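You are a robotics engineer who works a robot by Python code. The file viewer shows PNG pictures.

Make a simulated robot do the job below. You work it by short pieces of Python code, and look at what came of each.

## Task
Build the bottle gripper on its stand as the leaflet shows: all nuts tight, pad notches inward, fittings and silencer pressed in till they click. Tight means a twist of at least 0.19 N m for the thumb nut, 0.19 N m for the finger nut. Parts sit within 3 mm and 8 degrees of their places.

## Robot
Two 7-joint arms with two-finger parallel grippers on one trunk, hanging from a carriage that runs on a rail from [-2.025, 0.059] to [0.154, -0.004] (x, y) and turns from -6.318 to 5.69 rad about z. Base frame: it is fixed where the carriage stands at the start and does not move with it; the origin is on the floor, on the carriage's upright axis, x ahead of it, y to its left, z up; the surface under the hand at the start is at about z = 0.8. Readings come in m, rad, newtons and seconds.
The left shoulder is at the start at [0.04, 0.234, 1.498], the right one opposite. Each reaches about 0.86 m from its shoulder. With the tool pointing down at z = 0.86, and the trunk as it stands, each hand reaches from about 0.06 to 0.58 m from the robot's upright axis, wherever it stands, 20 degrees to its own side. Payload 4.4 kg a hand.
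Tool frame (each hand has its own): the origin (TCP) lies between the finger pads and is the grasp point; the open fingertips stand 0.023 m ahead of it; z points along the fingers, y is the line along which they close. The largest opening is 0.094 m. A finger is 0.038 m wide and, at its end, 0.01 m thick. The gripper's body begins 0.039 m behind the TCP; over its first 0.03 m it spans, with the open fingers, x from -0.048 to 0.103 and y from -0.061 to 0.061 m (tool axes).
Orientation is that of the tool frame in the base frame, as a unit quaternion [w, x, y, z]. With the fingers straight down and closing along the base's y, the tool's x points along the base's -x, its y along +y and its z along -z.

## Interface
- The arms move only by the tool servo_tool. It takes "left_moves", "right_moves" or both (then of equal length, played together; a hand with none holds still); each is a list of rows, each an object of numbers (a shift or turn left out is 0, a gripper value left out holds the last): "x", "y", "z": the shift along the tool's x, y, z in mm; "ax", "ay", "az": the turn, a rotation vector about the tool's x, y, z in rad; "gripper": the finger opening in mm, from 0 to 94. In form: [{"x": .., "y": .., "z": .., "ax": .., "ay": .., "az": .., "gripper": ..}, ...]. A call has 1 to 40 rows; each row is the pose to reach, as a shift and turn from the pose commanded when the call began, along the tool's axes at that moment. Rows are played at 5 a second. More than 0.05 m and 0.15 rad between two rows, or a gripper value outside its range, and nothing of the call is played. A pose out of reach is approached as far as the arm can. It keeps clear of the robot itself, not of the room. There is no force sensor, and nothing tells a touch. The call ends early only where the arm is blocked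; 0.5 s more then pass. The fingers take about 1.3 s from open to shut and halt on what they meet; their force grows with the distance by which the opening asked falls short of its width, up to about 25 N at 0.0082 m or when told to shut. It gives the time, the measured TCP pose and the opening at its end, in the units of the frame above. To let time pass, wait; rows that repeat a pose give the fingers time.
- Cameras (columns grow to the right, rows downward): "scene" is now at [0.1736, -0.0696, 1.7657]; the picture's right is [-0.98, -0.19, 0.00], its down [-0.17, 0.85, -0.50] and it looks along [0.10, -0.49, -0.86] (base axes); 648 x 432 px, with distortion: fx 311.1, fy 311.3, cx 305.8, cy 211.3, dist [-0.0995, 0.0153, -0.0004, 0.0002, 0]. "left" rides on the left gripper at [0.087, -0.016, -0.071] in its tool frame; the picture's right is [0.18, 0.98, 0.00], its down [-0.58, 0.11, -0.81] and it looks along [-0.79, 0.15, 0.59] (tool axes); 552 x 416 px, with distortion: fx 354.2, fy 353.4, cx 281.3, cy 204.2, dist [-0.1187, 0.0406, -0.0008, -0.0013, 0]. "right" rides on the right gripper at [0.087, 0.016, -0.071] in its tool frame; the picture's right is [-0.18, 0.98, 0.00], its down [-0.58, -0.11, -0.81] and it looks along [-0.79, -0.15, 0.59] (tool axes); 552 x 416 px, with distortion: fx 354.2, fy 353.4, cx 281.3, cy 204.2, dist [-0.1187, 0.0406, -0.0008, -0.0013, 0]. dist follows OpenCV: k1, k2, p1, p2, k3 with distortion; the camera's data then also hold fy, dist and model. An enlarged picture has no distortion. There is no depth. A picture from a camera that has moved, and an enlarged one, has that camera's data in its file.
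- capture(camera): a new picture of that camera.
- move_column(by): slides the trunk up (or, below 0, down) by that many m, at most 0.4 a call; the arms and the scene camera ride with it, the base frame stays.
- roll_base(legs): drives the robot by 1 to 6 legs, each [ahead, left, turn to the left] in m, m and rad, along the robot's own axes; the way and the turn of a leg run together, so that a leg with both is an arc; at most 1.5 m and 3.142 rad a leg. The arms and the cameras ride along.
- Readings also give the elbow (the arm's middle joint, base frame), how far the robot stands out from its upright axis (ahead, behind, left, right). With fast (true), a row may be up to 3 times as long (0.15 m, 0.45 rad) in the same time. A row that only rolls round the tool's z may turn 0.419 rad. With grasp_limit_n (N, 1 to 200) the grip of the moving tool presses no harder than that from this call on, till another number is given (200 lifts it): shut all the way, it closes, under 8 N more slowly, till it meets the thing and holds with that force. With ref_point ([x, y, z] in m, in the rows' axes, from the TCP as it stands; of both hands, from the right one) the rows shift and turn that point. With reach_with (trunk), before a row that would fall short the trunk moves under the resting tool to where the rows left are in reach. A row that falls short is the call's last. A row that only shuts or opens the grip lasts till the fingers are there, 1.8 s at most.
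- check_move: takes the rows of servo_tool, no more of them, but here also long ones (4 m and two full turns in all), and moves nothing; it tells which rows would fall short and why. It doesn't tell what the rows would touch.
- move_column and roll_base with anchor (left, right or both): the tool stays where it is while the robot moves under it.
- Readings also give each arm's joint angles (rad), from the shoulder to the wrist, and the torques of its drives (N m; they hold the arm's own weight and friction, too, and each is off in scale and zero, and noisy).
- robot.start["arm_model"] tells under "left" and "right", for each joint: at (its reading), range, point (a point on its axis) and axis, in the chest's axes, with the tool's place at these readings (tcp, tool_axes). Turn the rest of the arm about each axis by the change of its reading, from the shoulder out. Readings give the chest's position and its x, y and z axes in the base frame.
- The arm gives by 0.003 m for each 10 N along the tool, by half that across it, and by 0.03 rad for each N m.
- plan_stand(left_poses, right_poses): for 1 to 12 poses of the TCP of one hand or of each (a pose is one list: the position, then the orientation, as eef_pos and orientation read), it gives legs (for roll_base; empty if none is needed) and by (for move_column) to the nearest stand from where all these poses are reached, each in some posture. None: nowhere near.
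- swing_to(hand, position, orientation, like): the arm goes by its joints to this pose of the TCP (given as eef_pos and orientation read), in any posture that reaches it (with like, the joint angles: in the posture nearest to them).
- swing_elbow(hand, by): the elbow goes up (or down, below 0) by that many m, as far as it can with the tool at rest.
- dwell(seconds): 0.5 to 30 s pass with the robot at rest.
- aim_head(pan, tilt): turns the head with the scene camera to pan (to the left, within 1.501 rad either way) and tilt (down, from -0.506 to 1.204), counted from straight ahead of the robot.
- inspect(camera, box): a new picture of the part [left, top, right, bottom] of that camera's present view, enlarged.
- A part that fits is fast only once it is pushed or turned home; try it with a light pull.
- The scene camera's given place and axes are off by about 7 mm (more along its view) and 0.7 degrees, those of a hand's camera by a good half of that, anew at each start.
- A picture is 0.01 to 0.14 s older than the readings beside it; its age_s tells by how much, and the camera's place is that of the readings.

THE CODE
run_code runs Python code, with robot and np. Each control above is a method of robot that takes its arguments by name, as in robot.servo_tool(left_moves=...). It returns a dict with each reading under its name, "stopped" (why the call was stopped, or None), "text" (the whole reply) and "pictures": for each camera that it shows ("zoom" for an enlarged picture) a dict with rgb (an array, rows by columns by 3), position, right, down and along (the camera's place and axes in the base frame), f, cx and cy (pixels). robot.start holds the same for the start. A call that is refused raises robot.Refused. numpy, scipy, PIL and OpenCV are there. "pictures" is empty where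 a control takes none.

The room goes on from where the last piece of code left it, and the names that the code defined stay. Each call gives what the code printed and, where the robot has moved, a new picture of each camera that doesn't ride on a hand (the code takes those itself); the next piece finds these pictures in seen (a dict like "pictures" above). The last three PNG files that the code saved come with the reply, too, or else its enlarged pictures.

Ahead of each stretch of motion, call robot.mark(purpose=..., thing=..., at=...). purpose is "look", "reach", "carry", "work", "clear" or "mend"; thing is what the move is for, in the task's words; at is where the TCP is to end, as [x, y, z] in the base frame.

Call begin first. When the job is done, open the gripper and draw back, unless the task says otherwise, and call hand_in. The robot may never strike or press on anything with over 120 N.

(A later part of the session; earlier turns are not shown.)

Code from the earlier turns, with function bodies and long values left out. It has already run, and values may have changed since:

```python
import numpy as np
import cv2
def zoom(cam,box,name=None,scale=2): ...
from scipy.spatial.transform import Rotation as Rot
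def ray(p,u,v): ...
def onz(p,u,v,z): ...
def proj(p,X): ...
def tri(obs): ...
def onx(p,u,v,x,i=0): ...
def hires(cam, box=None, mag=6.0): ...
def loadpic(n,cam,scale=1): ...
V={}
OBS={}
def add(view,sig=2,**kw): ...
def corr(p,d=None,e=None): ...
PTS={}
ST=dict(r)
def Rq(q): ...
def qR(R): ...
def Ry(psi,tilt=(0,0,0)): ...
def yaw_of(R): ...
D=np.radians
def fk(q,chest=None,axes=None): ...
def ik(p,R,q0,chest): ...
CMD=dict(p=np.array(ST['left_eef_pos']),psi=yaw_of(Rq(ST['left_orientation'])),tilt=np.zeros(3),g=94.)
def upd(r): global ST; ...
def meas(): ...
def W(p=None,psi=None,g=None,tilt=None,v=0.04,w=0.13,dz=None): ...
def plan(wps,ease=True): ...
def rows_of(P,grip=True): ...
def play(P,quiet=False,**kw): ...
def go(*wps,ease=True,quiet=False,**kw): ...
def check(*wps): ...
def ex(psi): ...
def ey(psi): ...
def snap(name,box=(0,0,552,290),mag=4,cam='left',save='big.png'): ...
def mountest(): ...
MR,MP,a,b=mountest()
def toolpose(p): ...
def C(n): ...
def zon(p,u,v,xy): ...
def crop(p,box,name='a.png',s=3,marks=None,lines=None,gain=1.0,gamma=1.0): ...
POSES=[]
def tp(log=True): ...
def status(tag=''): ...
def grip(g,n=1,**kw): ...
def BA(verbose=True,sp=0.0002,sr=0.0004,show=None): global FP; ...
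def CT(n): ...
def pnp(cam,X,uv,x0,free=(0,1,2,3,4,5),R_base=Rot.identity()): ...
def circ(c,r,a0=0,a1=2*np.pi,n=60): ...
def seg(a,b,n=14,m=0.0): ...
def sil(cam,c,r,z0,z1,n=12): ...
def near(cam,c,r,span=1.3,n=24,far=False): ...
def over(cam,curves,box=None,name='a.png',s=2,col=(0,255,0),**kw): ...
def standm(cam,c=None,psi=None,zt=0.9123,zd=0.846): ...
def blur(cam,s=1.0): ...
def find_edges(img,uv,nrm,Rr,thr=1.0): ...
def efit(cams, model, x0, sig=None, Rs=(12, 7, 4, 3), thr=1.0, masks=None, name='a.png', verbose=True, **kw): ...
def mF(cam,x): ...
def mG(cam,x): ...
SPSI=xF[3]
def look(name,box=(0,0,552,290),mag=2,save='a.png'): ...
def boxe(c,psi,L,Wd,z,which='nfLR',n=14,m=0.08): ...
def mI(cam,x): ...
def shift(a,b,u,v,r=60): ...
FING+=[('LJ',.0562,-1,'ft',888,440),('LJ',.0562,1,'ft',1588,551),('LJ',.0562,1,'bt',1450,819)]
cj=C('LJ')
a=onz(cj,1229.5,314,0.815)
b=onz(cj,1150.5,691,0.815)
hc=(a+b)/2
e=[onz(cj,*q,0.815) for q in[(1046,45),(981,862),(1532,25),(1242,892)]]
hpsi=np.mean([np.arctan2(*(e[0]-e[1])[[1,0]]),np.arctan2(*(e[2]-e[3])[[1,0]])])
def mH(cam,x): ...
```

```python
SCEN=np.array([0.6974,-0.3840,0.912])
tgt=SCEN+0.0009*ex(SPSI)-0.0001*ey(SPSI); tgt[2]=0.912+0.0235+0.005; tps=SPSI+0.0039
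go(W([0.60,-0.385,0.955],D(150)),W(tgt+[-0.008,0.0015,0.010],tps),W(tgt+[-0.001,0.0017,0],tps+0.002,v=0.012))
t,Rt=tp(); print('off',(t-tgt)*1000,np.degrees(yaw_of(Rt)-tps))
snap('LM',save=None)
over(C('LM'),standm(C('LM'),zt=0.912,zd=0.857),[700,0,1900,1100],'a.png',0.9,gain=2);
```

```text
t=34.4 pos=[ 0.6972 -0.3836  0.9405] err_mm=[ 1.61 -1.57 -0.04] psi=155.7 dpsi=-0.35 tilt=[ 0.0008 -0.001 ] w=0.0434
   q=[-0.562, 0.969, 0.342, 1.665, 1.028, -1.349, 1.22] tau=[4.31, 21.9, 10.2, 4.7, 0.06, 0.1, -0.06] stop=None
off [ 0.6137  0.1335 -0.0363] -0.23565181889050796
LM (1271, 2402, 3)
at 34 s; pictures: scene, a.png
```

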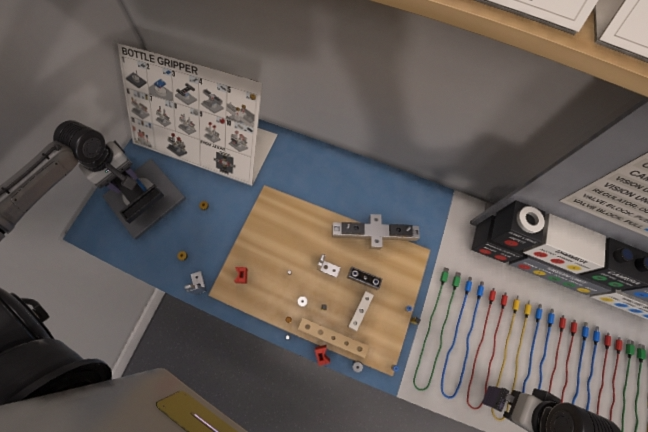

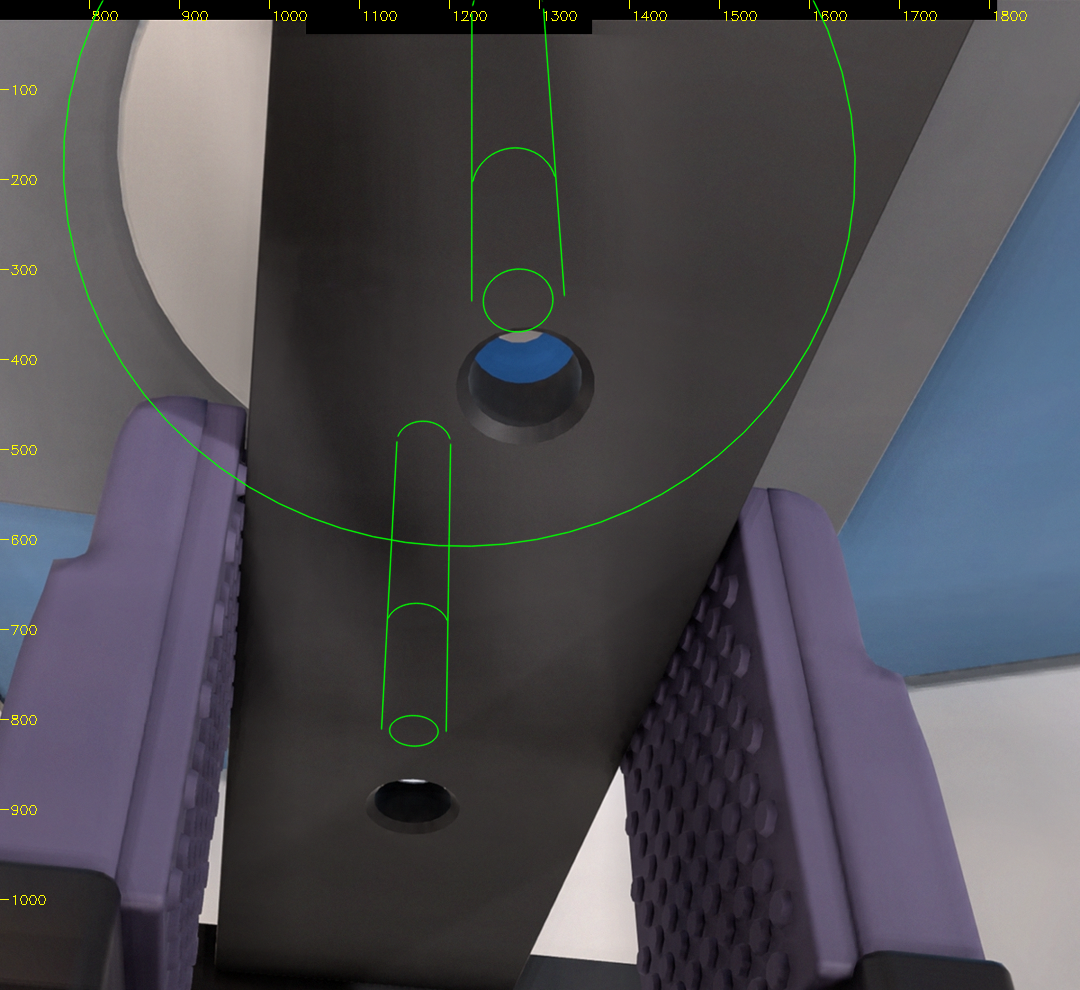

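```python
go(W(CMD['p']+[0.0003,0.0005,-0.016],CMD['psi']+0.002,v=0.005))
snap('LN',save=None); over(C('LN'),standm(C('LN'),zt=0.912,zd=0.857),[700,0,1900,1100],'a.png',0.9,gain=2);
```

```text
t=35.7 pos=[ 0.6973 -0.3841  0.9247] err_mm=[ 1.43 -2.63  0.25] psi=155.8 dpsi=0.11 tilt=[0.0006 0.0004] w=0.0434
   q=[-0.532, 0.955, 0.304, 1.63, 1.012, -1.328, 1.216] tau=[4.3, 22.13, 9.97, 4.83, 0.22, 0.04, -0.07] stop=None
LN (1271, 2402, 3)
at 36 s; pictures: scene, a.png
```

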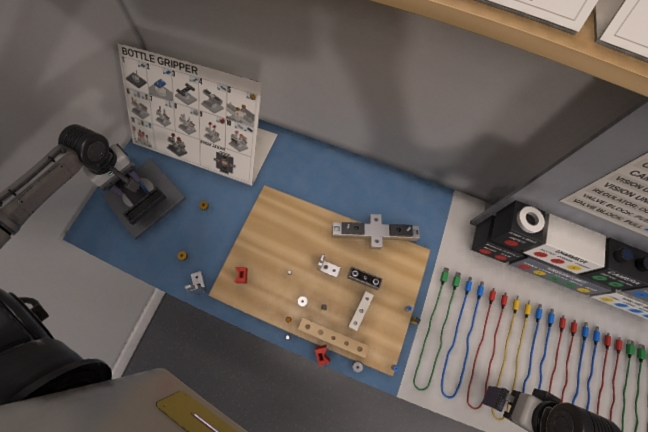

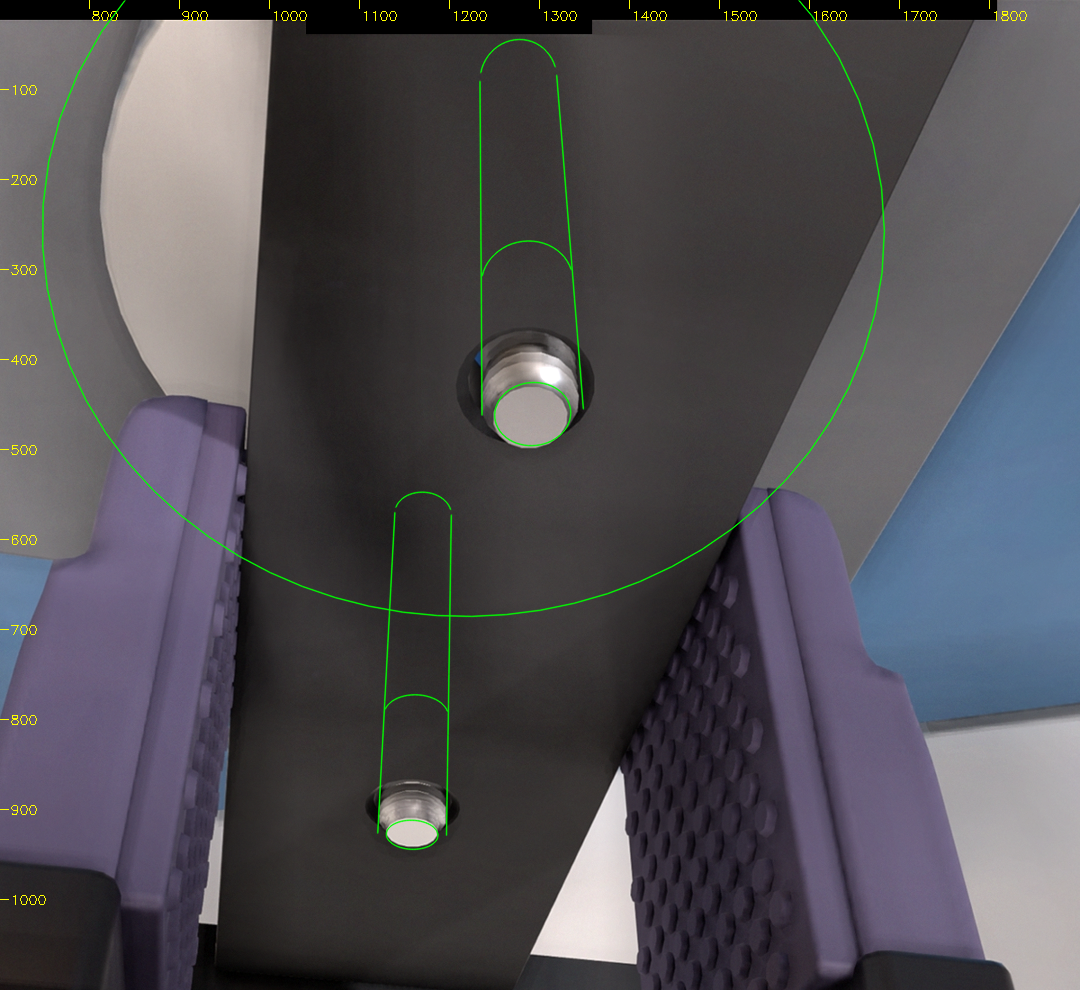

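```python
go(W(CMD['p']*[1,1,0]+[0,0.0003,0.889],v=0.015),W(CMD['p']*[1,1,0]+[0,0.0003,0.8802],v=0.006))
robot.mark(purpose='clear',thing='black carrier',at=[0.66,-0.39,0.95])
grip(58)
snap('LO',save=None); crop('LO',[0,0,2400,1270],'b.png',0.5,gain=2)
def crossm(cam,x,full=True):
    c=x[:3]; psi=x[3]; X=ex(psi); Y=ey(psi); P=lambda a,b,z=0:c+a*X+b*Y+[0,0,z]
    Lh,Wh,lugL,lugW=x[4:8]; out=[]
    for s in(1,-1):
        out+=[circ(P(0,s*0.03),0.0056,n=30),seg(P(-lugW,s*lugL),P(lugW,s*lugL),14,.1),seg(P(lugW,s*Wh),P(lugW,s*lugL),10,.15),seg(P(-lugW,s*Wh),P(-lugW,s*lugL),10,.15),seg(P(s*Lh,-Wh),P(s*Lh,Wh),10,.1)]
    sn=np.sign((cam['position']-c)@Y)
    out+=[seg(P(-Lh,sn*Wh),P(Lh,sn*Wh),40,.03)]
    return out
cc=(PTS['c_hn']+PTS['c_hf'])/2; d=PTS['c_pn']-PTS['c_mn']; cpsi=np.arctan2(d[1],d[0])
xC=efit([C('LB'),C('LA')],crossm,[*cc,cpsi,0.116,0.016,0.045,0.0145],Rs=(8,5,3),gain=1.3)
```

```text
t=37.2 pos=[ 0.6975 -0.3828  0.8827] err_mm=[ 1.66 -1.63  2.55] psi=155.8 dpsi=0.12 tilt=[ 0.0002 -0.0042] w=0.0434
   q=[-0.45, 0.906, 0.204, 1.522, 0.962, -1.258, 1.173] tau=[3.8, 21.13, 7.59, 5.11, 0.75, -0.41, -0.09] stop=None
 t=38.0 pos=[ 0.6954 -0.3833  0.8815] err_mm=[-0.42 -2.13  1.26] psi=155.8 dpsi=0.04 tilt=[ 0.0006 -0.0021] w=0.0576
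   q=[-0.452, 0.904, 0.206, 1.525, 0.96, -1.26, 1.176] tau=[3.8, 23.23, 9.26, 4.32, 0.17, -0.04, -0.15] stop=None
LO (1271, 2402, 3)
fit [ 0.0421 -0.5228  0.8351  0.3223  0.1172  0.0164  0.0455  0.0152] sd [0.05 0.17 0.16 0.55 0.14 0.07 0.08 0.05] n 333 of 376 med 0.36
at 38 s; pictures: scene, b.png, a.png
```

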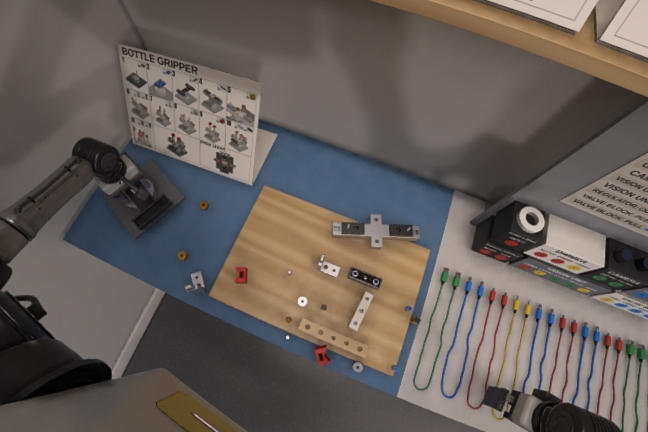

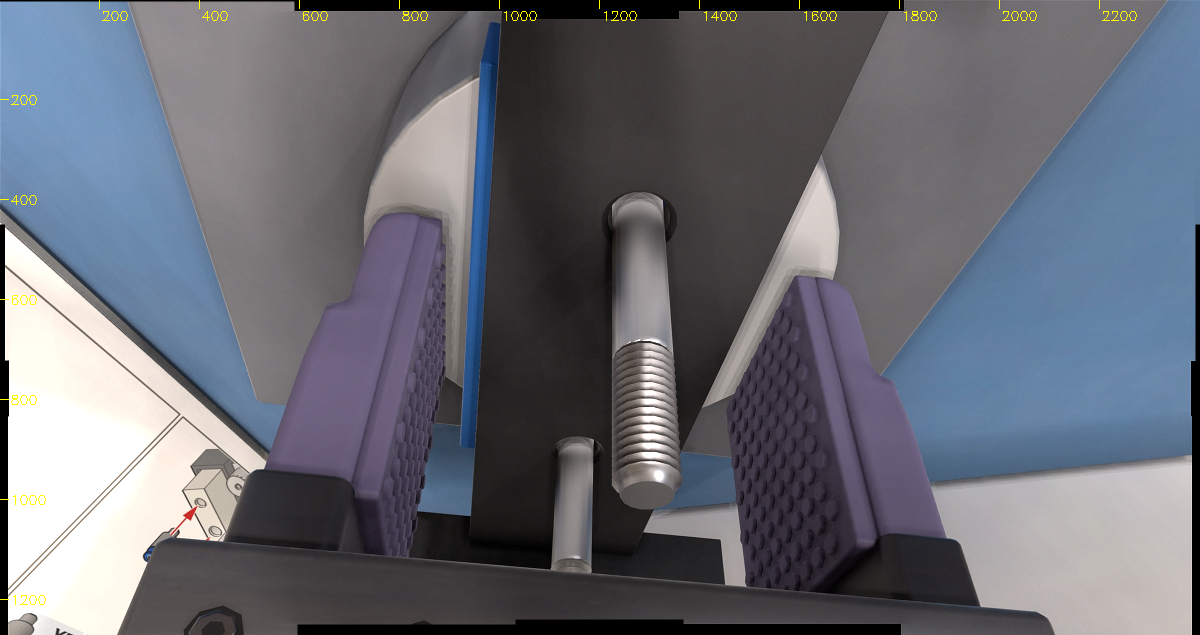

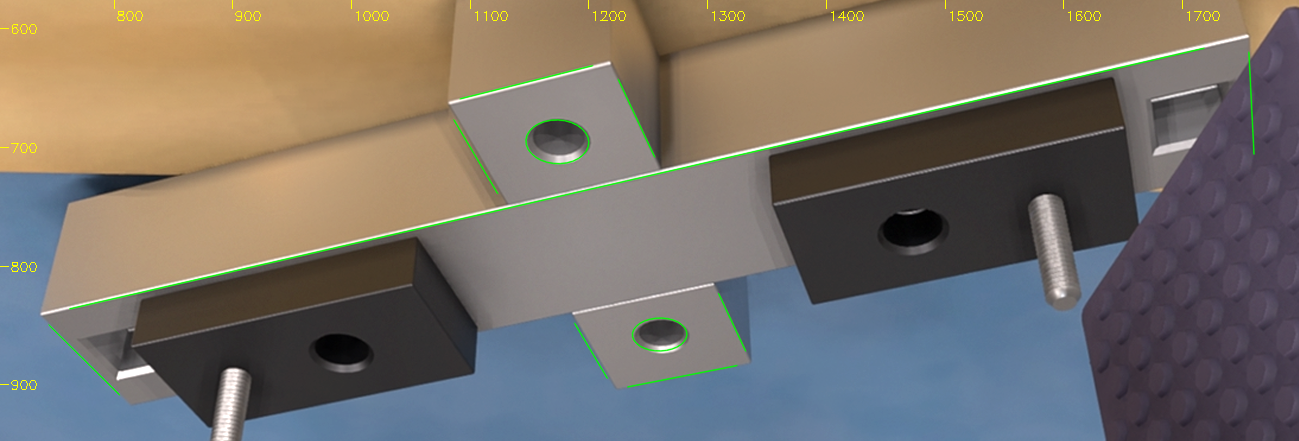

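```python
cc=np.array([0.0423,-0.5215,0.837]); cpsi=xC[3]+np.pi
robot.mark(purpose='reach',thing='cross body',at=[float(cc[0]),float(cc[1]),0.838])
wp=[W(dz=0.055,v=0.03),W([0.66,-0.393,0.955]),W([0.22,-0.50,0.955],D(188),g=94),W([0.08,-0.52,0.935],cpsi),W(np.array([cc[0],cc[1],0.885])+0.0*ex(cpsi),cpsi,v=0.03)]
check(*wp)
go(*wp)
snap('LP');
```

```text
22 every row is in reach
 t=42.9 pos=[ 0.045  -0.5229  0.8841] err_mm=[ 2.67 -1.4  -0.9 ] psi=198.5 dpsi=0.08 tilt=[-0.0046 -0.0013] w=0.0929
   q=[0.525, -0.14, -0.56, 1.072, 0.161, -1.587, 2.646] tau=[23.93, -8.86, 2.23, 8.6, 0.12, 0.15, -0.13] stop=None
LP (1271, 2402, 3)
at 43 s; pictures: scene
```

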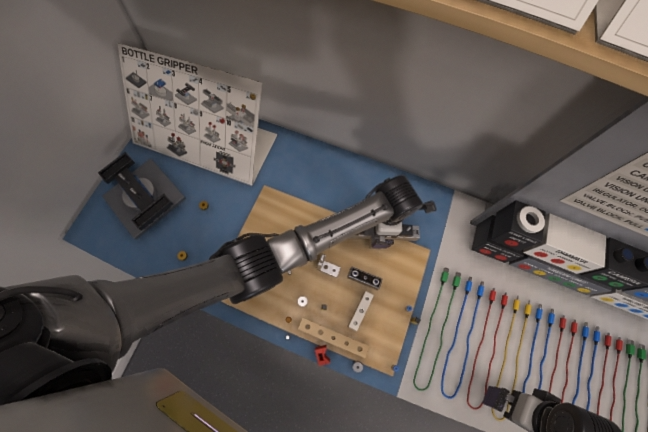

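View /workdir/runs/start0/big.png

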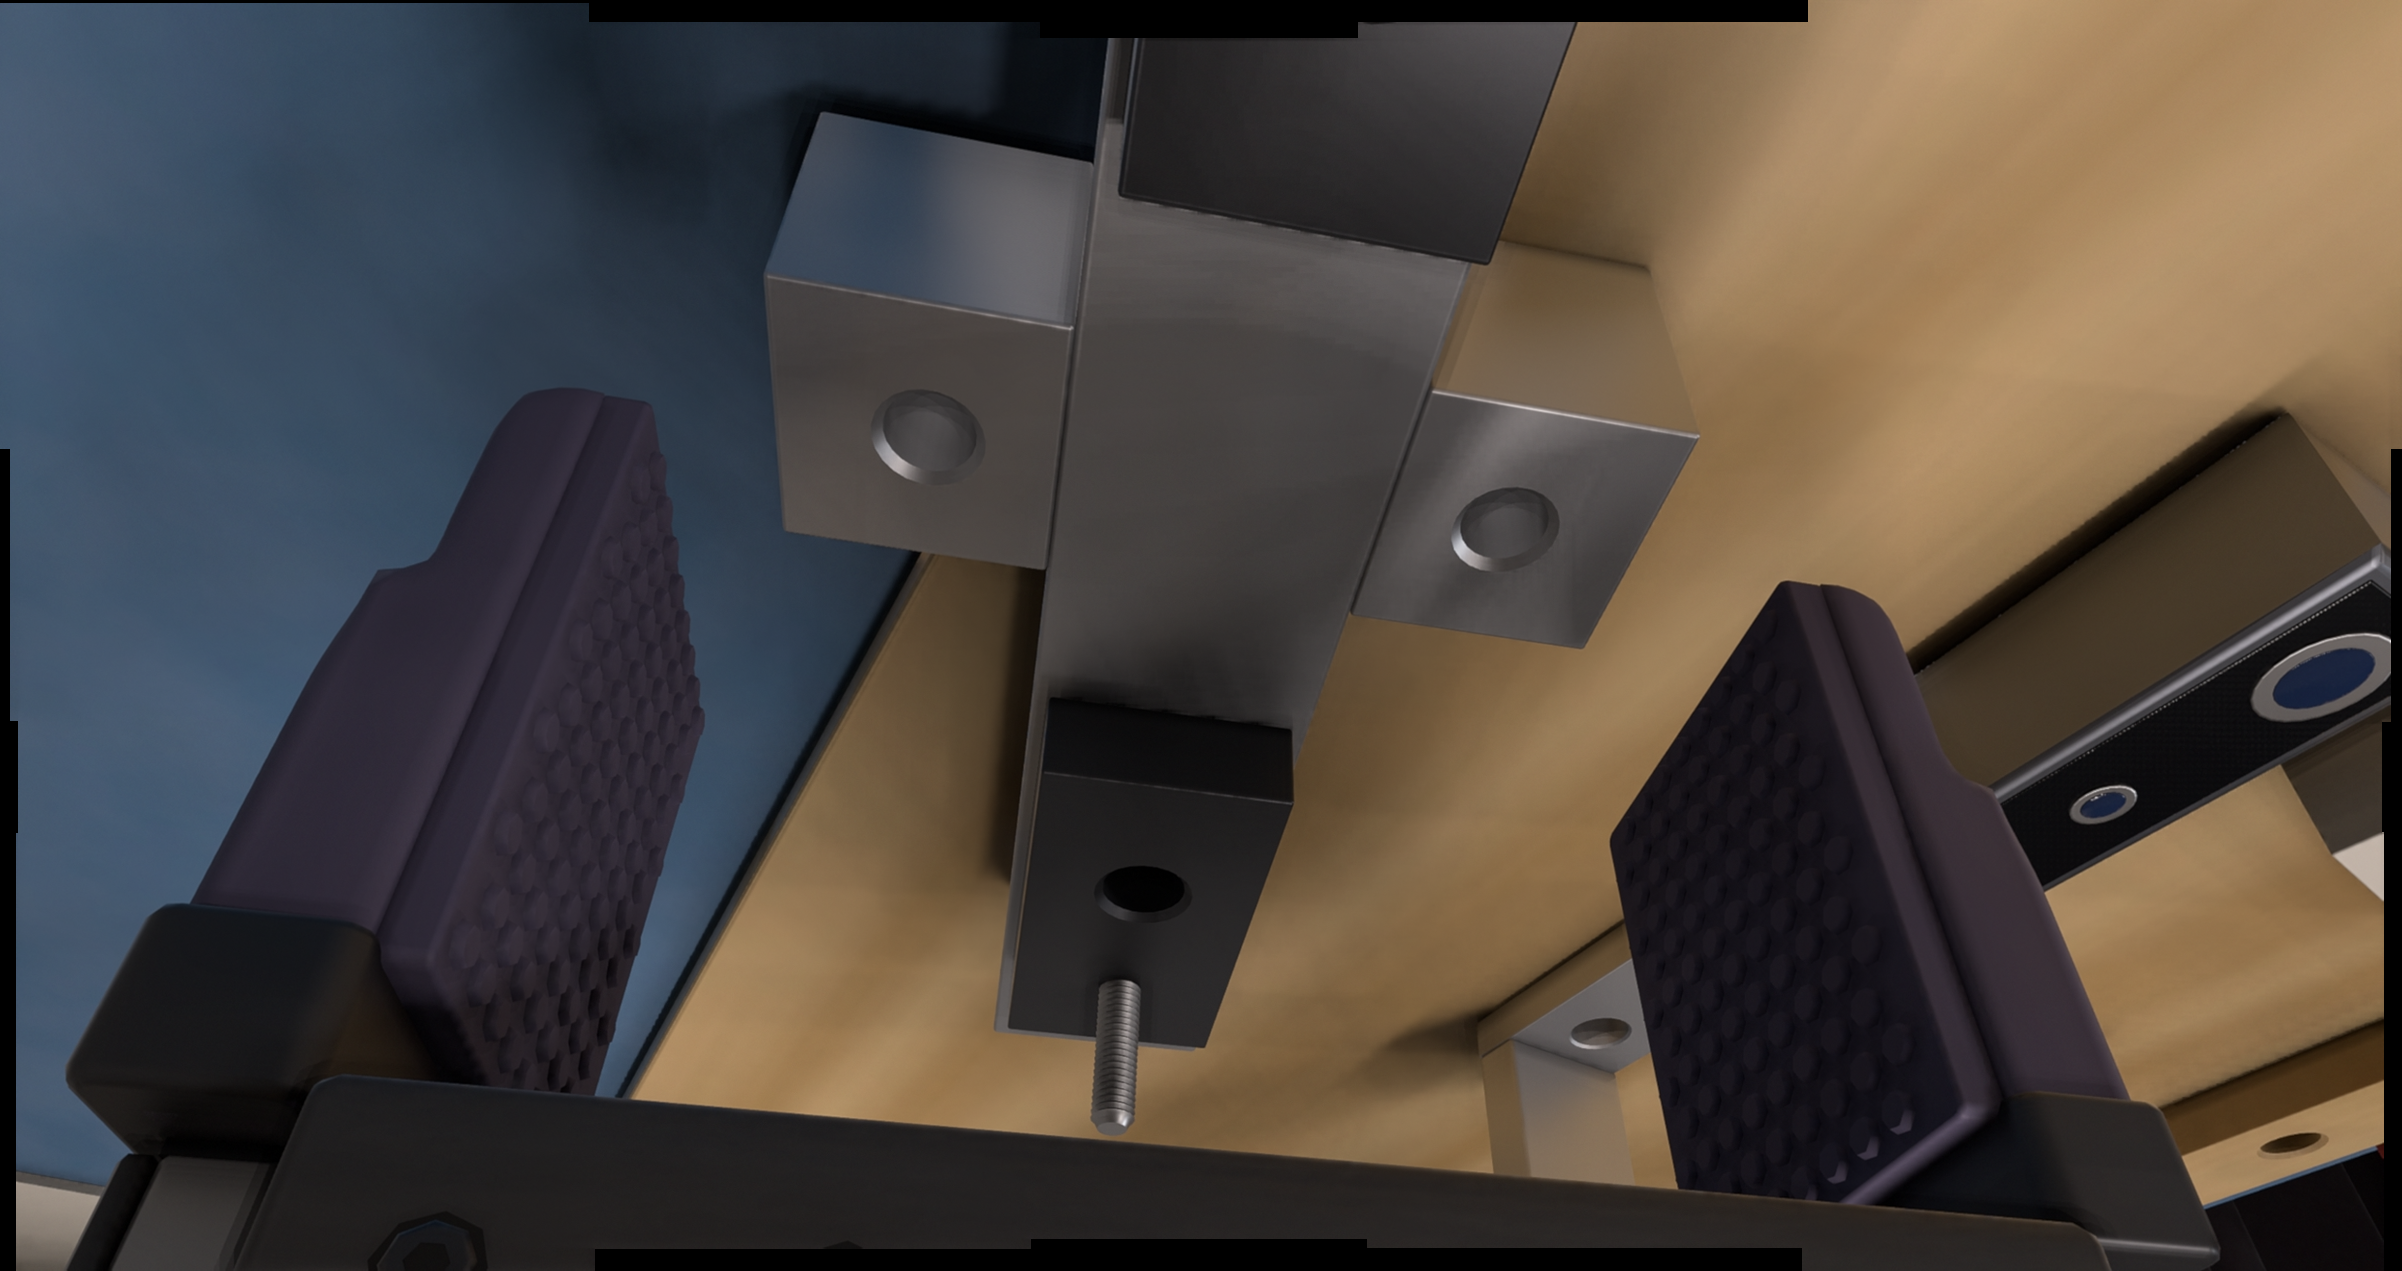

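```python
add('LP',c_hf=(928.5,437),c_hn=(1505,529),c_lfm=(765,273),c_lfp=(783,530),c_lnm=(1699,436),c_lnp=(1584,648),c_dp=(1143,894),c_sp=(1112,1128),c_slp2=(1293,803),c_slp3=(1045,771),c_slp1=(1204,1048),c_pf=(995,1031),k_l2=(2103,805),f1_hd=(1601,1033),rk1=(2292,1145))
BA(show=('c_','k_','f1_','rk1','st_a','st_b'),sp=0.0004,sr=0.0008)
def crossm2(cam,x):
    c=x[:3]; psi=x[3]; X=ex(psi); Y=ey(psi); P=lambda a,b,z=0:c+a*X+b*Y+[0,0,z]
    Wh,lugL,lugW=x[4:7]; out=[]
    for s in(1,-1):
        out+=[circ(P(0,s*0.03),0.0056,n=30),seg(P(-lugW,s*lugL),P(lugW,s*lugL),14,.1),seg(P(lugW,s*Wh),P(lugW,s*lugL),10,.15),seg(P(-lugW,s*Wh),P(-lugW,s*lugL),10,.15)]
    out+=[seg(P(-0.11,-Wh),P(-0.02,-Wh),20)]
    return out
xC=efit(C('LP'),crossm2,[*cc,cpsi,0.016,0.045,0.015],Rs=(16,8,5,3),gain=1.5)
t,Rt=tp(); print('in tool',Rt.inv().apply(xC[:3]-t),np.degrees(xC[3]-yaw_of(Rt))%360)
```

```text
cost 147.96209105772803 n 428 {'scene': array([  3.77,   0.68,  13.84,  -5.43,   3.55, -11.84]), 'left': array([ 0.29, -3.14, -3.4 , -8.44, -1.21, -3.38]), 'right': array([ 2.91,  2.58,  0.31, -2.92,  3.02,  0.7 ])} sd left [0.18 0.6  0.66 1.48 1.3  1.08] fing [ 0.0185  0.0225 -0.0279  0.0006]
LA [ 0.49  0.14  0.05  0.05 -0.66  0.16]
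LB [ 0.04 -0.85  0.11 -0.07 -0.15 -0.29]
LC [-0.45 -0.54 -0.16 -0.28  0.49  1.29]
LD [ 0.32  0.11 -0.12  0.35 -0.28 -0.41]
LF [ 0.16 -0.05  0.03 -0.13 -0.02  0.03]
LG [-0.04 -0.19  0.1  -0.25  0.   -0.05]
LH [ 0.18  0.23  0.18  0.18 -0.12  0.09]
LI [-0.13  0.61 -0.73  0.06  0.11  0.08]
LJ [-0.24 -0.09  0.01 -0.08  0.04 -0.32]
LP [-1.49  0.27  0.08  0.12  0.11 -0.1 ]
SA [-0.04 -0.    0.16 -0.01 -0.03  0.03]
SC [-0.02 -0.01  0.01  0.05  0.21  0.39]
l10 [ 0.13  0.01  0.07 -0.05 -0.25  0.12]
c_lnp [ 0.0425 -0.4746  0.837 ] [0.4 0.4 0.9] [('s12', 3.5), ('LA', 0.7), ('LB', 0.5), ('SC', 2.8), ('LP', 0.8)]
c_lnm [ 0.0149 -0.4838  0.8367] [0.5 0.5 0.9] [('s12', 0.7), ('LA', 0.2), ('LB', 0.2), ('SC', 0.7), ('LP', 0.4)]
c_hn [ 0.0333 -0.4931  0.8369] [0.4 0.4 0.9] [('s12', 0.4), ('LA', 0.7), ('LB', 0.7), ('SC', 0.4), ('LP', 1.3)]
c_hf [ 0.0523 -0.55    0.8369] [0.5 0.4 0.9] [('s12', 0.3), ('LA', 0.4), ('SA', 0.7), ('LB', 0.3), ('SC', 0.3), ('LP', 0.9)]
c_lfp [ 0.0708 -0.5593  0.8371] [0.5 0.4 0.9] [('s12', 0.9), ('LA', 1.0), ('SA', 0.8), ('LB', 0.8), ('SC', 0.3), ('LP', 0.5)]
c_lfm [ 0.0431 -0.5685  0.8368] [0.5 0.5 0.9] [('s12', 0.2), ('LA', 0.9), ('SA', 0.7), ('LB', 0.6), ('SC', 1.0), ('LP', 0.6)]
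c_pf [ 0.1579 -0.5005  0.8369] [0.5 0.4 1. ] [('s12', 1.1), ('LA', 1.1), ('SA', 0.9), ('SC', 0.6), ('LP', 0.2)]
c_pn [ 0.1476 -0.4694  0.8366] [0.5 0.7 1.3] [('s12', 0.9), ('LA', 0.7), ('SA', 0.7), ('LB', 0.1), ('SC', 1.8)]
c_mf [-0.0617 -0.5735  0.8375] [0.8 1.3 1.6] [('s12', 2.0), ('LA', 1.6), ('LB', 0.5), ('SC', 1.6)]
c_mn [-0.0723 -0.5429  0.8366] [0.7 1.1 1.5] [('s12', 0.6), ('LA', 0.2), ('LB', 0.1), ('SC', 0.6)]
c_sp [ 0.1177 -0.4963  0.8705] [0.4 0.4 0.9] [('s12', 1.4), ('LA', 2.3), ('SA', 1.2), ('LB', 0.6), ('SC', 1.0), ('LP', 1.4)]
c_dp [ 0.096  -0.5038  0.8488] [0.4 0.4 0.9] [('s12', 0.9), ('LA', 0.3), ('SA', 0.8), ('LB', 0.4), ('SC', 0.5), ('LP', 0.1)]
c_dm [-0.0102 -0.5393  0.8488] [0.6 0.6 0.9] [('s12', 1.1), ('LA', 1.5), ('LB', 0.6), ('SC', 0.6)]
c_sm [-0.0319 -0.5462  0.8705] [0.6 1.  1.3] [('s12', 0.6), ('LA', 0.5), ('LB', 0.2), ('SC', 0.5)]
c_pnb [ 0.1472 -0.4692  0.8076] [0.5 0.6 1. ] [('s12', 2.1), ('LA', 1.3), ('SA', 0.9), ('LB', 0.9), ('SC', 0.5)]
c_slp1 [ 0.1269 -0.4779  0.8489] [0.4 0.4 0.9] [('s12', 2.7), ('LA', 1.0), ('LB', 0.6), ('LP', 0.2)]
c_slp2 [ 0.0709 -0.4967  0.8487] [0.4 0.4 0.9] [('s12', 1.0), ('LA', 1.6), ('LB', 0.3), ('LP', 0.8)]
c_slp3 [ 0.0798 -0.5244  0.8489] [0.5 0.4 0.9] [('s12', 2.4), ('LA', 0.8), ('LB', 1.3), ('LP', 0.3)]
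c_lnpb [ 0.0427 -0.475   0.8074] [0.6 1.2 2. ] [('s12', 2.0), ('LA', 0.5), ('LB', 2.0)]
st_a [ 0.7247 -0.3968  0.9116] [0.7 0.5 1. ] [('SA', 0.6), ('s14', 0.9), ('SC', 1.3), ('LF', 1.8), ('LH', 0.8)]
st_b [ 0.6702 -0.3718  0.9117] [0.7 0.4 1. ] [('SA', 0.6), ('s14', 1.2), ('SC', 1.8), ('LF', 0.7), ('LH', 0.1), ('LI', 1.5)]
rk1 [ 0.1264 -0.2302  0.8059] [0.6 0.7 1.2] [('SA', 2.8), ('s13', 4.6), ('SC', 2.9), ('LP', 168.2)]
k_l1 [ 0.0045 -0.3916  0.8332] [0.6 1.2 2.5] [('LB', 0.2), ('s12', 0.8), ('SC', 0.8)]
k_l2 [ 0.0328 -0.3922  0.8337] [0.4 0.5 0.9] [('LB', 1.3), ('s12', 0.8), ('SC', 1.1), ('LP', 1.3)]
k_l3 [ 0.0607 -0.3933  0.8329] [0.4 1.  2. ] [('LB', 0.3), ('s12', 0.4), ('SC', 0.3)]
f1_hs [ 0.1128 -0.3845  0.8152] [0.4 0.5 1. ] [('LB', 0.3), ('s12', 1.4), ('SC', 0.8), ('LC', 0.8)]
f1_hd [ 0.1358 -0.3853  0.8151] [0.4 0.4 0.9] [('LB', 1.9), ('s12', 1.5), ('SC', 1.1), ('LD', 1.1), ('LP', 0.3)]
f1_c1 [ 0.0998 -0.3979  0.8149] [0.4 0.5 1.1] [('LB', 0.8), ('s12', 0.9), ('SC', 0.6), ('LC', 1.8)]
f1_c2 [ 0.1446 -0.398   0.8177] [0.6 0.8 1.6] [('LB', 0.2), ('s12', 0.3)]
f1_s1 [ 0.1472 -0.3726  0.8755] [0.6 0.6 1.3] [('LB', 0.4), ('s12', 1.0)]
f1_s2 [ 0.1557 -0.372   0.8766] [0.6 0.6 1.2] [('LB', 0.4), ('s12', 1.0)]
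f1_t [ 0.1511 -0.3857  0.9054] [0.6 0.7 1.1] [('LB', 1.3), ('s12', 5.0), ('SC', 2.7)]
f1_c3 [ 0.1005 -0.3706  0.8146] [0.5 0.7 1.1] [('SC', 1.0), ('LC', 0.1), ('s12', 0.7)]
st_bb [ 0.6702 -0.3718  0.8453] [0.7 0.4 1.3] [('LF', 1.1), ('SC', 0.1), ('s14', 1.9)]
st_ab [ 0.7247 -0.3968  0.8453] [0.7 0.5 1.3] [('LF', 3.9), ('SC', 1.3), ('s14', 2.7)]
fit [ 0.043  -0.5223  0.8366  3.4637  0.0145  0.0448  0.0165] sd [0.17 0.1  0.25 0.89 0.09 0.1  0.08] n 90 of 148 med 0.17
in tool [0.0017 0.0014 0.0475] 359.9060714952296
at 43 s; pictures: a.png
```

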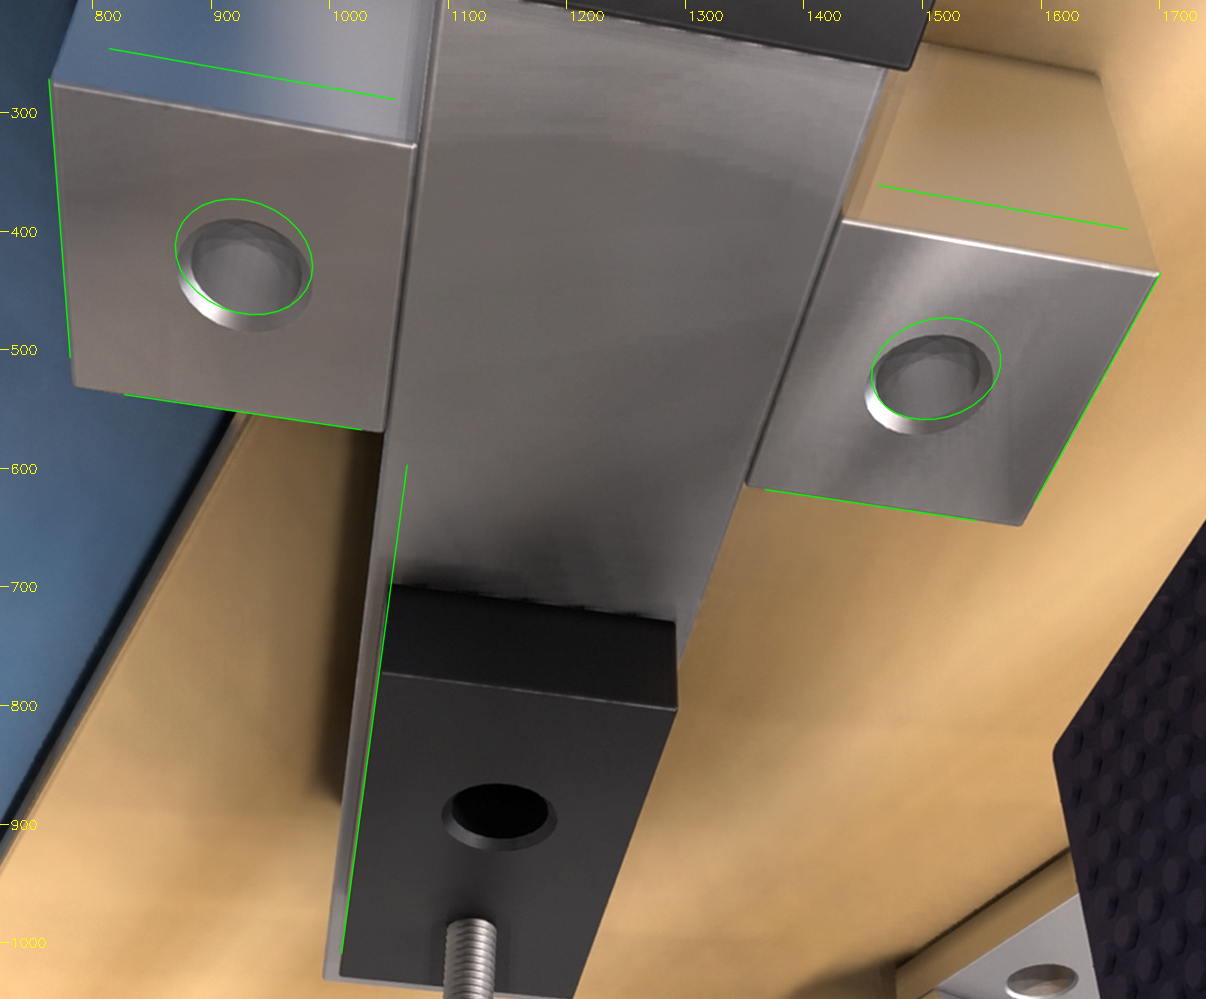

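```python
OBS['rk1']=[o for o in OBS['rk1'] if o[0]!='LP']; PTS.pop('rk1')
BA(show=('c_h','st_a','st_b'),sp=0.0004,sr=0.0008)
Xc=[[0,-.03,0],[0,.03,0],[.0145,-.045,0],[-.0145,-.045,0],[.0145,.045,0],[-.0145,.045,0],[-.056,0,-.012],[.0145,-.045,.029]]
uv=[(928.5,437),(1505,529),(765,273),(783,530),(1699,436),(1584,648),(1143,894),(821,111)]
print(pnp(CT('LP'),Xc,uv,[0,0,0.047,0,0,0]))
x,res=pnp(CT('LP'),Xc[:6],uv[:6],[0,0,0.047,0,0,0],free=(0,1,2,5)); print(x,res)
```

```text
cost 61.4861802618482 n 426 {'scene': array([  3.53,   0.71,  13.87,  -5.44,   3.74, -11.75]), 'left': array([ 0.25, -3.11, -3.41, -8.18, -0.81, -3.36]), 'right': array([ 2.94,  2.6 ,  0.31, -2.94,  3.04,  0.7 ])} sd left [0.18 0.6  0.66 1.48 1.3  1.08] fing [ 0.0185  0.0225 -0.0279  0.0006]
LA [ 0.43  0.13  0.04  0.04 -0.64  0.08]
LB [ 0.02 -0.82  0.1  -0.08 -0.13 -0.41]
LC [-0.42 -0.54 -0.17 -0.26  0.47  1.16]
LD [ 0.35  0.13 -0.12  0.37 -0.28 -0.49]
LF [ 0.14 -0.08  0.02 -0.15 -0.01  0.01]
LG [-0.03 -0.2   0.11 -0.25 -0.01 -0.07]
LH [ 0.17  0.24  0.18  0.18 -0.12  0.08]
LI [-0.13  0.63 -0.74  0.06  0.11  0.08]
LJ [-0.21 -0.06  0.01 -0.06  0.02 -0.31]
LP [-1.5   0.24  0.1   0.12  0.14  0.2 ]
SA [-0.03  0.    0.16  0.01 -0.04  0.03]
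SC [-0.03 -0.01  0.03  0.05  0.22  0.39]
l10 [ 0.13  0.01  0.07 -0.05 -0.25  0.12]
c_hn [ 0.0333 -0.4931  0.8369] [0.4 0.4 0.9] [('s12', 0.5), ('LA', 0.7), ('LB', 0.6), ('SC', 0.5), ('LP', 1.1)]
c_hf [ 0.0523 -0.55    0.8369] [0.5 0.4 0.9] [('s12', 0.3), ('LA', 0.4), ('SA', 0.6), ('LB', 0.3), ('SC', 0.3), ('LP', 0.8)]
st_a [ 0.7247 -0.3968  0.9116] [0.7 0.5 1. ] [('SA', 0.6), ('s14', 1.0), ('SC', 1.4), ('LF', 1.8), ('LH', 0.8)]
st_b [ 0.6702 -0.3718  0.9117] [0.7 0.4 1. ] [('SA', 0.7), ('s14', 1.1), ('SC', 1.8), ('LF', 0.7), ('LH', 0.1), ('LI', 1.6)]
st_bb [ 0.6702 -0.3718  0.8453] [0.7 0.4 1.3] [('LF', 1.2), ('SC', 0.1), ('s14', 1.8)]
st_ab [ 0.7247 -0.3967  0.8453] [0.7 0.5 1.3] [('LF', 4.1), ('SC', 1.3), ('s14', 2.6)]
(array([-0.0003,  0.0016,  0.0481, -0.003 , -0.007 ,  0.0045]), array([[ 1.4, -1.1],
       [-0.1, -0.3],
       [-0.3,  0.5],
       [-0.5, -3. ],
       [ 0.8,  1.5],
       [ 0.7, -1.1],
       [-0.8,  0. ],
       [-1.1,  5.8]]))
[-0.0003  0.0016  0.0481  0.      0.      0.0049] [[ 1.2 -0.2]
 [-0.3 -0.3]
 [-0.9  2.3]
 [-0.7 -2.4]
 [ 0.7  2. ]
 [ 0.2 -2. ]]
at 43 s; pictures: none, as the robot has not moved
```

```python
snap('LP2',save=None); print(V['LP']['position'],V['LP2']['position'],shift('LP','LP2',928,437),shift('LP','LP2',1143,894))
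print(ST['left_eef_pos'],fk(np.array(ST['left_joint angles']))[0],tp()[0],ST['chest position'],CMD['p'])
for pos,Rm,t,q,c in POSES:
    tt,Rt=toolpose(dict(position=pos,right=Rm[:,0],down=Rm[:,1],along=Rm[:,2])); print(t,((t-tt)*1000).round(1),(Rt.inv().apply(t-tt)*1000).round(1),((Rt.inv()*Rq(q)).as_rotvec()*1000).round(1))
```

```text
LP2 (1271, 2402, 3)
[-0.0325 -0.5649  0.9553] [-0.0325 -0.5649  0.9553] [-0.03 -0.01] [-0.05 -0.01]
[0.0448, -0.5207, 0.8843] [ 0.0448 -0.5235  0.8851] [ 0.045  -0.5229  0.8841] [0.1492, -0.006, 1.3771] [ 0.0423 -0.5215  0.885 ]
[ 0.2433 -0.2198  0.8857] [-0.5 -0.5 -0.5] [-0.4 -0.5  0.5] [-0.2 -0.1 -1.6]
[ 0.2491 -0.2421  0.835 ] [ 0.   1.2 -0.9] [1.2 0.2 0.9] [-2.6  1.1  0.2]
[ 0.2489 -0.242   0.835 ] [ 0.1  1.1 -0.9] [1.1 0.2 0.9] [-3.5  1.8  0.2]
[ 0.5866 -0.3865  0.9526] [ 1.3  0.8 -0.7] [0.5 1.4 0.7] [-2.4 -1.6  2.2]
[ 0.698  -0.3825  0.9472] [0.6 1.8 1.5] [ 0.2  1.9 -1.5] [ 0.3 -0.3 -1.2]
[ 0.698  -0.3825  0.9472] [0.6 1.8 1.5] [ 0.2  1.9 -1.5] [ 0.3 -0.3 -1.2]
[ 0.6986 -0.3835  0.9291] [2.  1.2 0.5] [-1.4  1.9 -0.5] [-1.3 -2.2  1.9]
[ 0.6981 -0.3835  0.8772] [ 1.4 -0.5  0.8] [-1.5  0.1 -0.8] [ 0.  -0.6 -0.6]
[ 0.6965 -0.3815  0.8751] [ 0.3  2.9 -1.4] [1.  2.8 1.4] [ 0.9  0.5 -0.1]
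[ 0.2759 -0.4884  0.8848] [ 1.2  0.3 -0.1] [-0.4  1.2  0.1] [-1.5  0.4  0.5]
[ 0.2892 -0.5084  0.8318] [ 1.5 -0.3  0.3] [-1.   1.1 -0.2] [-0.6  0.3 -0.6]
[ 0.2892 -0.5086  0.832 ] [ 0.7 -0.3 -0. ] [-0.7  0.4  0. ] [-1.9  0.6  1.5]
[ 0.4213 -0.4219  0.9556] [-0.1 -0.4  0.4] [-0.2 -0.4 -0.4] [-1.3  1.9  0.8]
[ 0.6972 -0.3819  0.939 ] [ 0.   1.7 -1.5] [0.7 1.5 1.5] [ 1.1  0.6 -1.1]
[ 0.6972 -0.3819  0.939 ] [ 0.   1.7 -1.5] [0.7 1.5 1.5] [ 1.1  0.6 -1.1]
[ 0.6981 -0.3835  0.9255] [0.8 0.6 0.8] [-0.5  0.9 -0.8] [-5.5  0.6  0.6]
[ 0.6963 -0.3825  0.8811] [-1.2  0.3 -1.6] [ 1.2 -0.2  1.6] [-0.9  0.2  0.9]
[ 0.6955 -0.3815  0.8818] [0.1 1.8 0.3] [ 0.7  1.7 -0.3] [-3.   0.5 -0.6]
[ 0.0448 -0.5207  0.8843] [-0.2  2.2  0.2] [-0.5  2.1 -0.2] [-1.1  2.4  2.4]
[ 0.0448 -0.5207  0.8843] [-0.2  2.2  0.2] [-0.5  2.1 -0.2] [-1.1  2.4  2.4]
[ 0.0448 -0.5207  0.8843] [-0.2  2.2  0.2] [-0.5  2.1 -0.2] [-1.1  2.4  2.4]
at 43 s; pictures: 463_zoom.png, 464_zoom.png, 465_zoom.png
```

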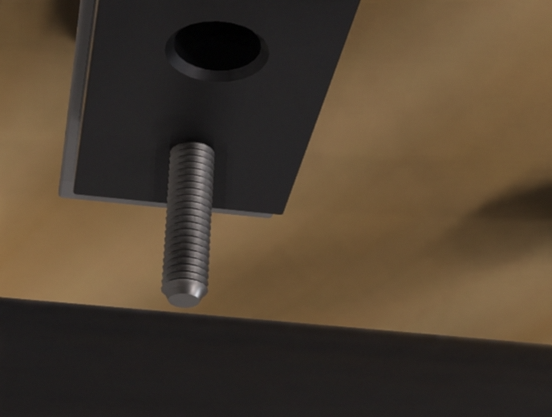

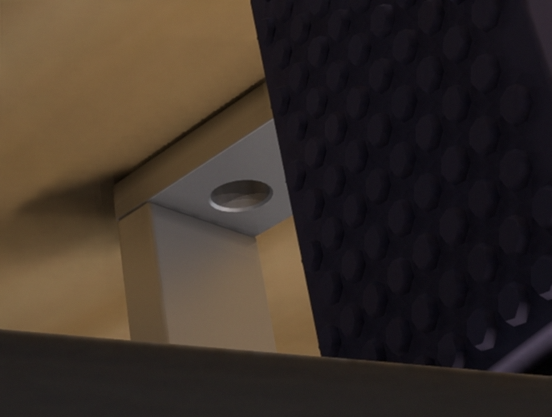

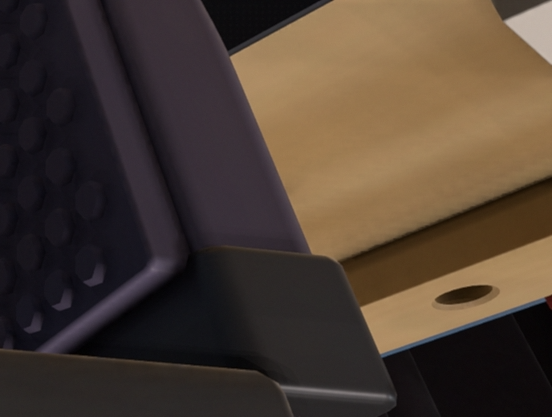

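```python
def remount():
    global MR,MP
    seen_=set(); Ms=[];ps=[]
    for pos,Rm,t,q,c in POSES:
        k=tuple(pos)+tuple(t)
        if k in seen_: continue
        seen_.add(k); Ms.append(Rq(q).inv()*Rot.from_matrix(Rm)); ps.append((t,pos,Rm))
    MR=Rot.concatenate(Ms).mean()
    a=np.array([(Rot.from_matrix(Rm)*MR.inv()).inv().apply(pos-t) for t,pos,Rm in ps]); MP=np.clip(a.mean(0),[0.0865,-0.0165,-0.0715],[0.0875,-0.0155,-0.0705])
    print('MP',a.mean(0),a.std(0),len(a),MR.as_matrix().T.round(4))
remount(); BA(False,sp=0.0007,sr=0.001)
x,res=pnp(CT('LP'),Xc[:6],uv[:6],[0,0,0.047,0,0,0],free=(0,1,2,5)); print(x)
def tmove(dx=0,dy=0,dz=0): return CMD['p']+dx*ex(CMD['psi'])+dy*ey(CMD['psi'])+[0,0,-dz]
go(W(tmove(0,x[1],0.021),CMD['psi']-x[5]*0.7,g=93.9,v=0.008))
snap('LQ',save=None)
def crossT(cam,x):
    R=Rot.from_rotvec(x[3:6]); T=lambda P:R.apply(P)+x[:3]; lw,lL,wh=0.0147,0.0452,0.016; out=[]
    for s in(1,-1):
        out+=[circ([0,s*0.03,0],0.0056,n=30),seg([-lw,s*lL,0],[lw,s*lL,0],14,.1),seg([lw,s*wh,0],[lw,s*lL,0],10,.15),seg([-lw,s*wh,0],[-lw,s*lL,0],10,.15)]
    out+=[circ([-0.056,0,-0.012],0.0066,n=30)]
    return [T(o) for o in out]
xq=efit(CT('LQ'),crossT,[x[0],0,x[2]-0.021,0,0,0],sig=[.01,.01,.01,.003,.003,.05],Rs=(24,14,8,4),gain=1.5,box=[500,200,2000,1150],s=0.85)
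```

```text
MP [ 0.0869 -0.0164 -0.0713] [0.0009 0.0009 0.0009] 17 [[ 0.1843  0.9829  0.0001]
 [-0.5811  0.1091 -0.8065]
 [-0.7927  0.1486  0.5913]]
cost 51.5754942687059 n 426 {'scene': array([  2.29,   0.92,  13.74,  -5.55,   4.22, -12.16]), 'left': array([ 1.22, -2.95, -3.74, -7.57, -1.21, -3.66]), 'right': array([ 3.36,  2.71,  0.31, -3.03,  3.33,  0.75])} sd left [0.19 0.61 0.75 1.67 1.46 1.18] fing [ 0.0185  0.0225 -0.0282  0.0008]
[0.     0.0014 0.0477 0.     0.     0.0036]
 t=44.1 pos=[ 0.044  -0.5198  0.8628] err_mm=[ 2.11  0.34 -1.21] psi=198.3 dpsi=0.14 tilt=[-0.0029  0.0002] w=0.0929
   q=[0.527, -0.152, -0.559, 0.997, 0.154, -1.52, 2.637] tau=[24.1, -8.95, 1.66, 9.41, 0.02, -0.04, -0.06] stop=None
LQ (1271, 2402, 3)
fit [-0.0008  0.0003  0.027  -0.0034 -0.0039 -0.0002] sd [0.06 0.05 0.07 2.77 1.11 2.36] n 157 of 158 med 0.5
at 44 s; pictures: scene, a.png
```

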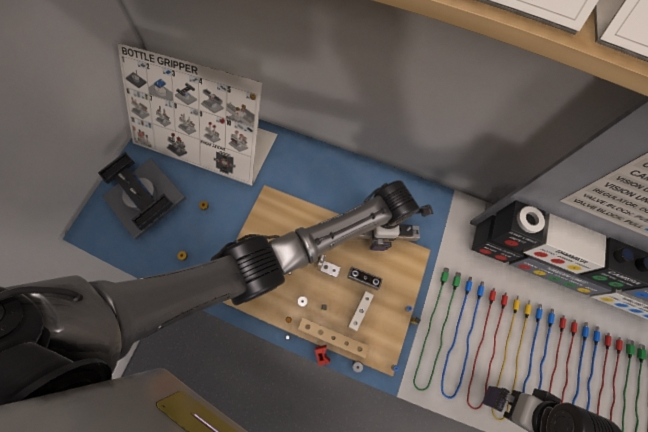

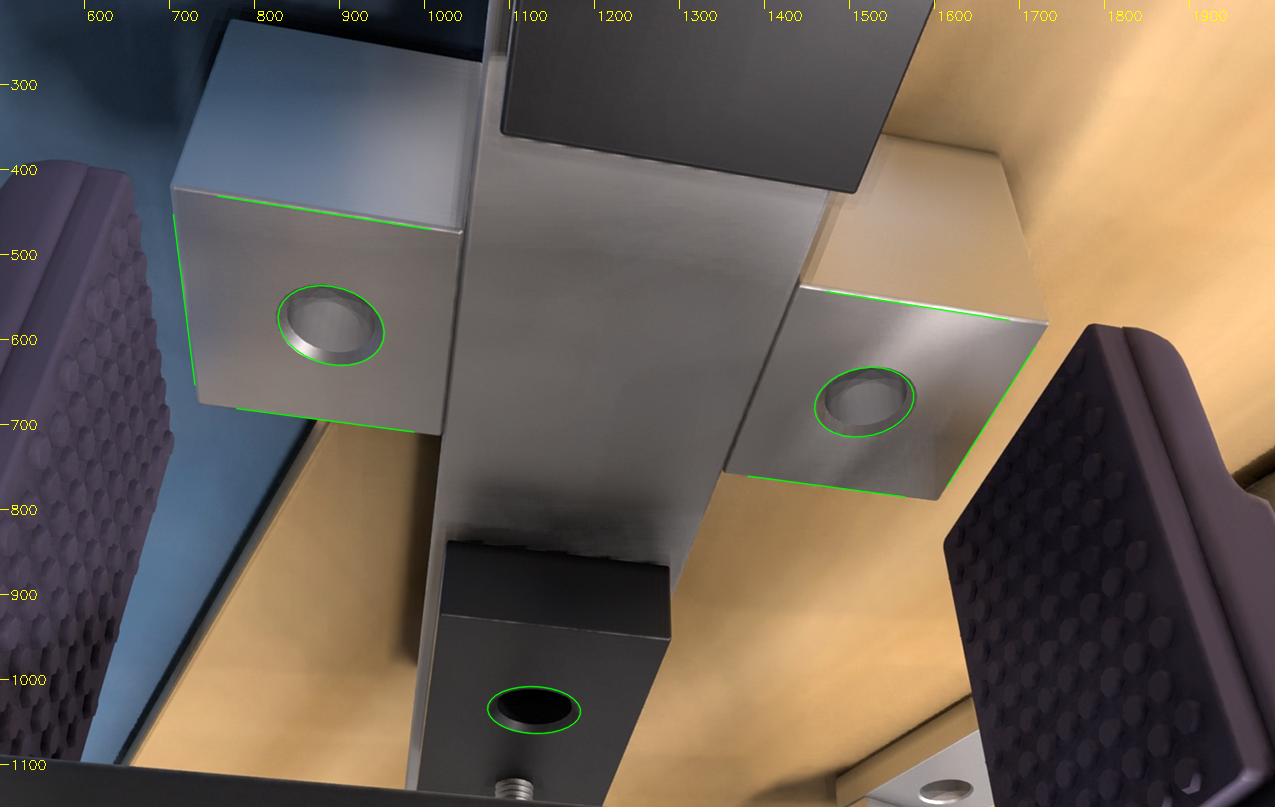

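```python
go(W(tmove(-0.0004,0.0002,0.010),v=0.005),W(tmove(-0.0006,0.0002,0.026),v=0.01))
snap('LR',save=None)
xq=efit(CT('LR'),crossT,[0,0,0.001,0,0,0],sig=[.01,.01,.01,.003,.003,.05],Rs=(24,14,8,4),gain=1.5,box=[400,300,2100,1200],s=0.75,masks=[lambda uv:uv[:,1]<1070+(uv[:,0]-340)*0.085])
```

```text
t=45.4 pos=[ 0.044  -0.5201  0.8373] err_mm=[ 1.59 -0.35 -0.69] psi=198.3 dpsi=0.16 tilt=[-0.005  -0.0013] w=0.0929
   q=[0.534, -0.166, -0.555, 0.89, 0.147, -1.429, 2.627] tau=[23.57, -8.42, 1.86, 9.17, -0.02, 0.04, -0.06] stop=None
LR (1271, 2402, 3)
fit [-0.     -0.0008  0.0004 -0.002  -0.0042  0.0011] sd [0.07 0.06 0.05 2.35 1.28 2.81] n 125 of 158 med 0.39
at 45 s; pictures: scene, a.png
```

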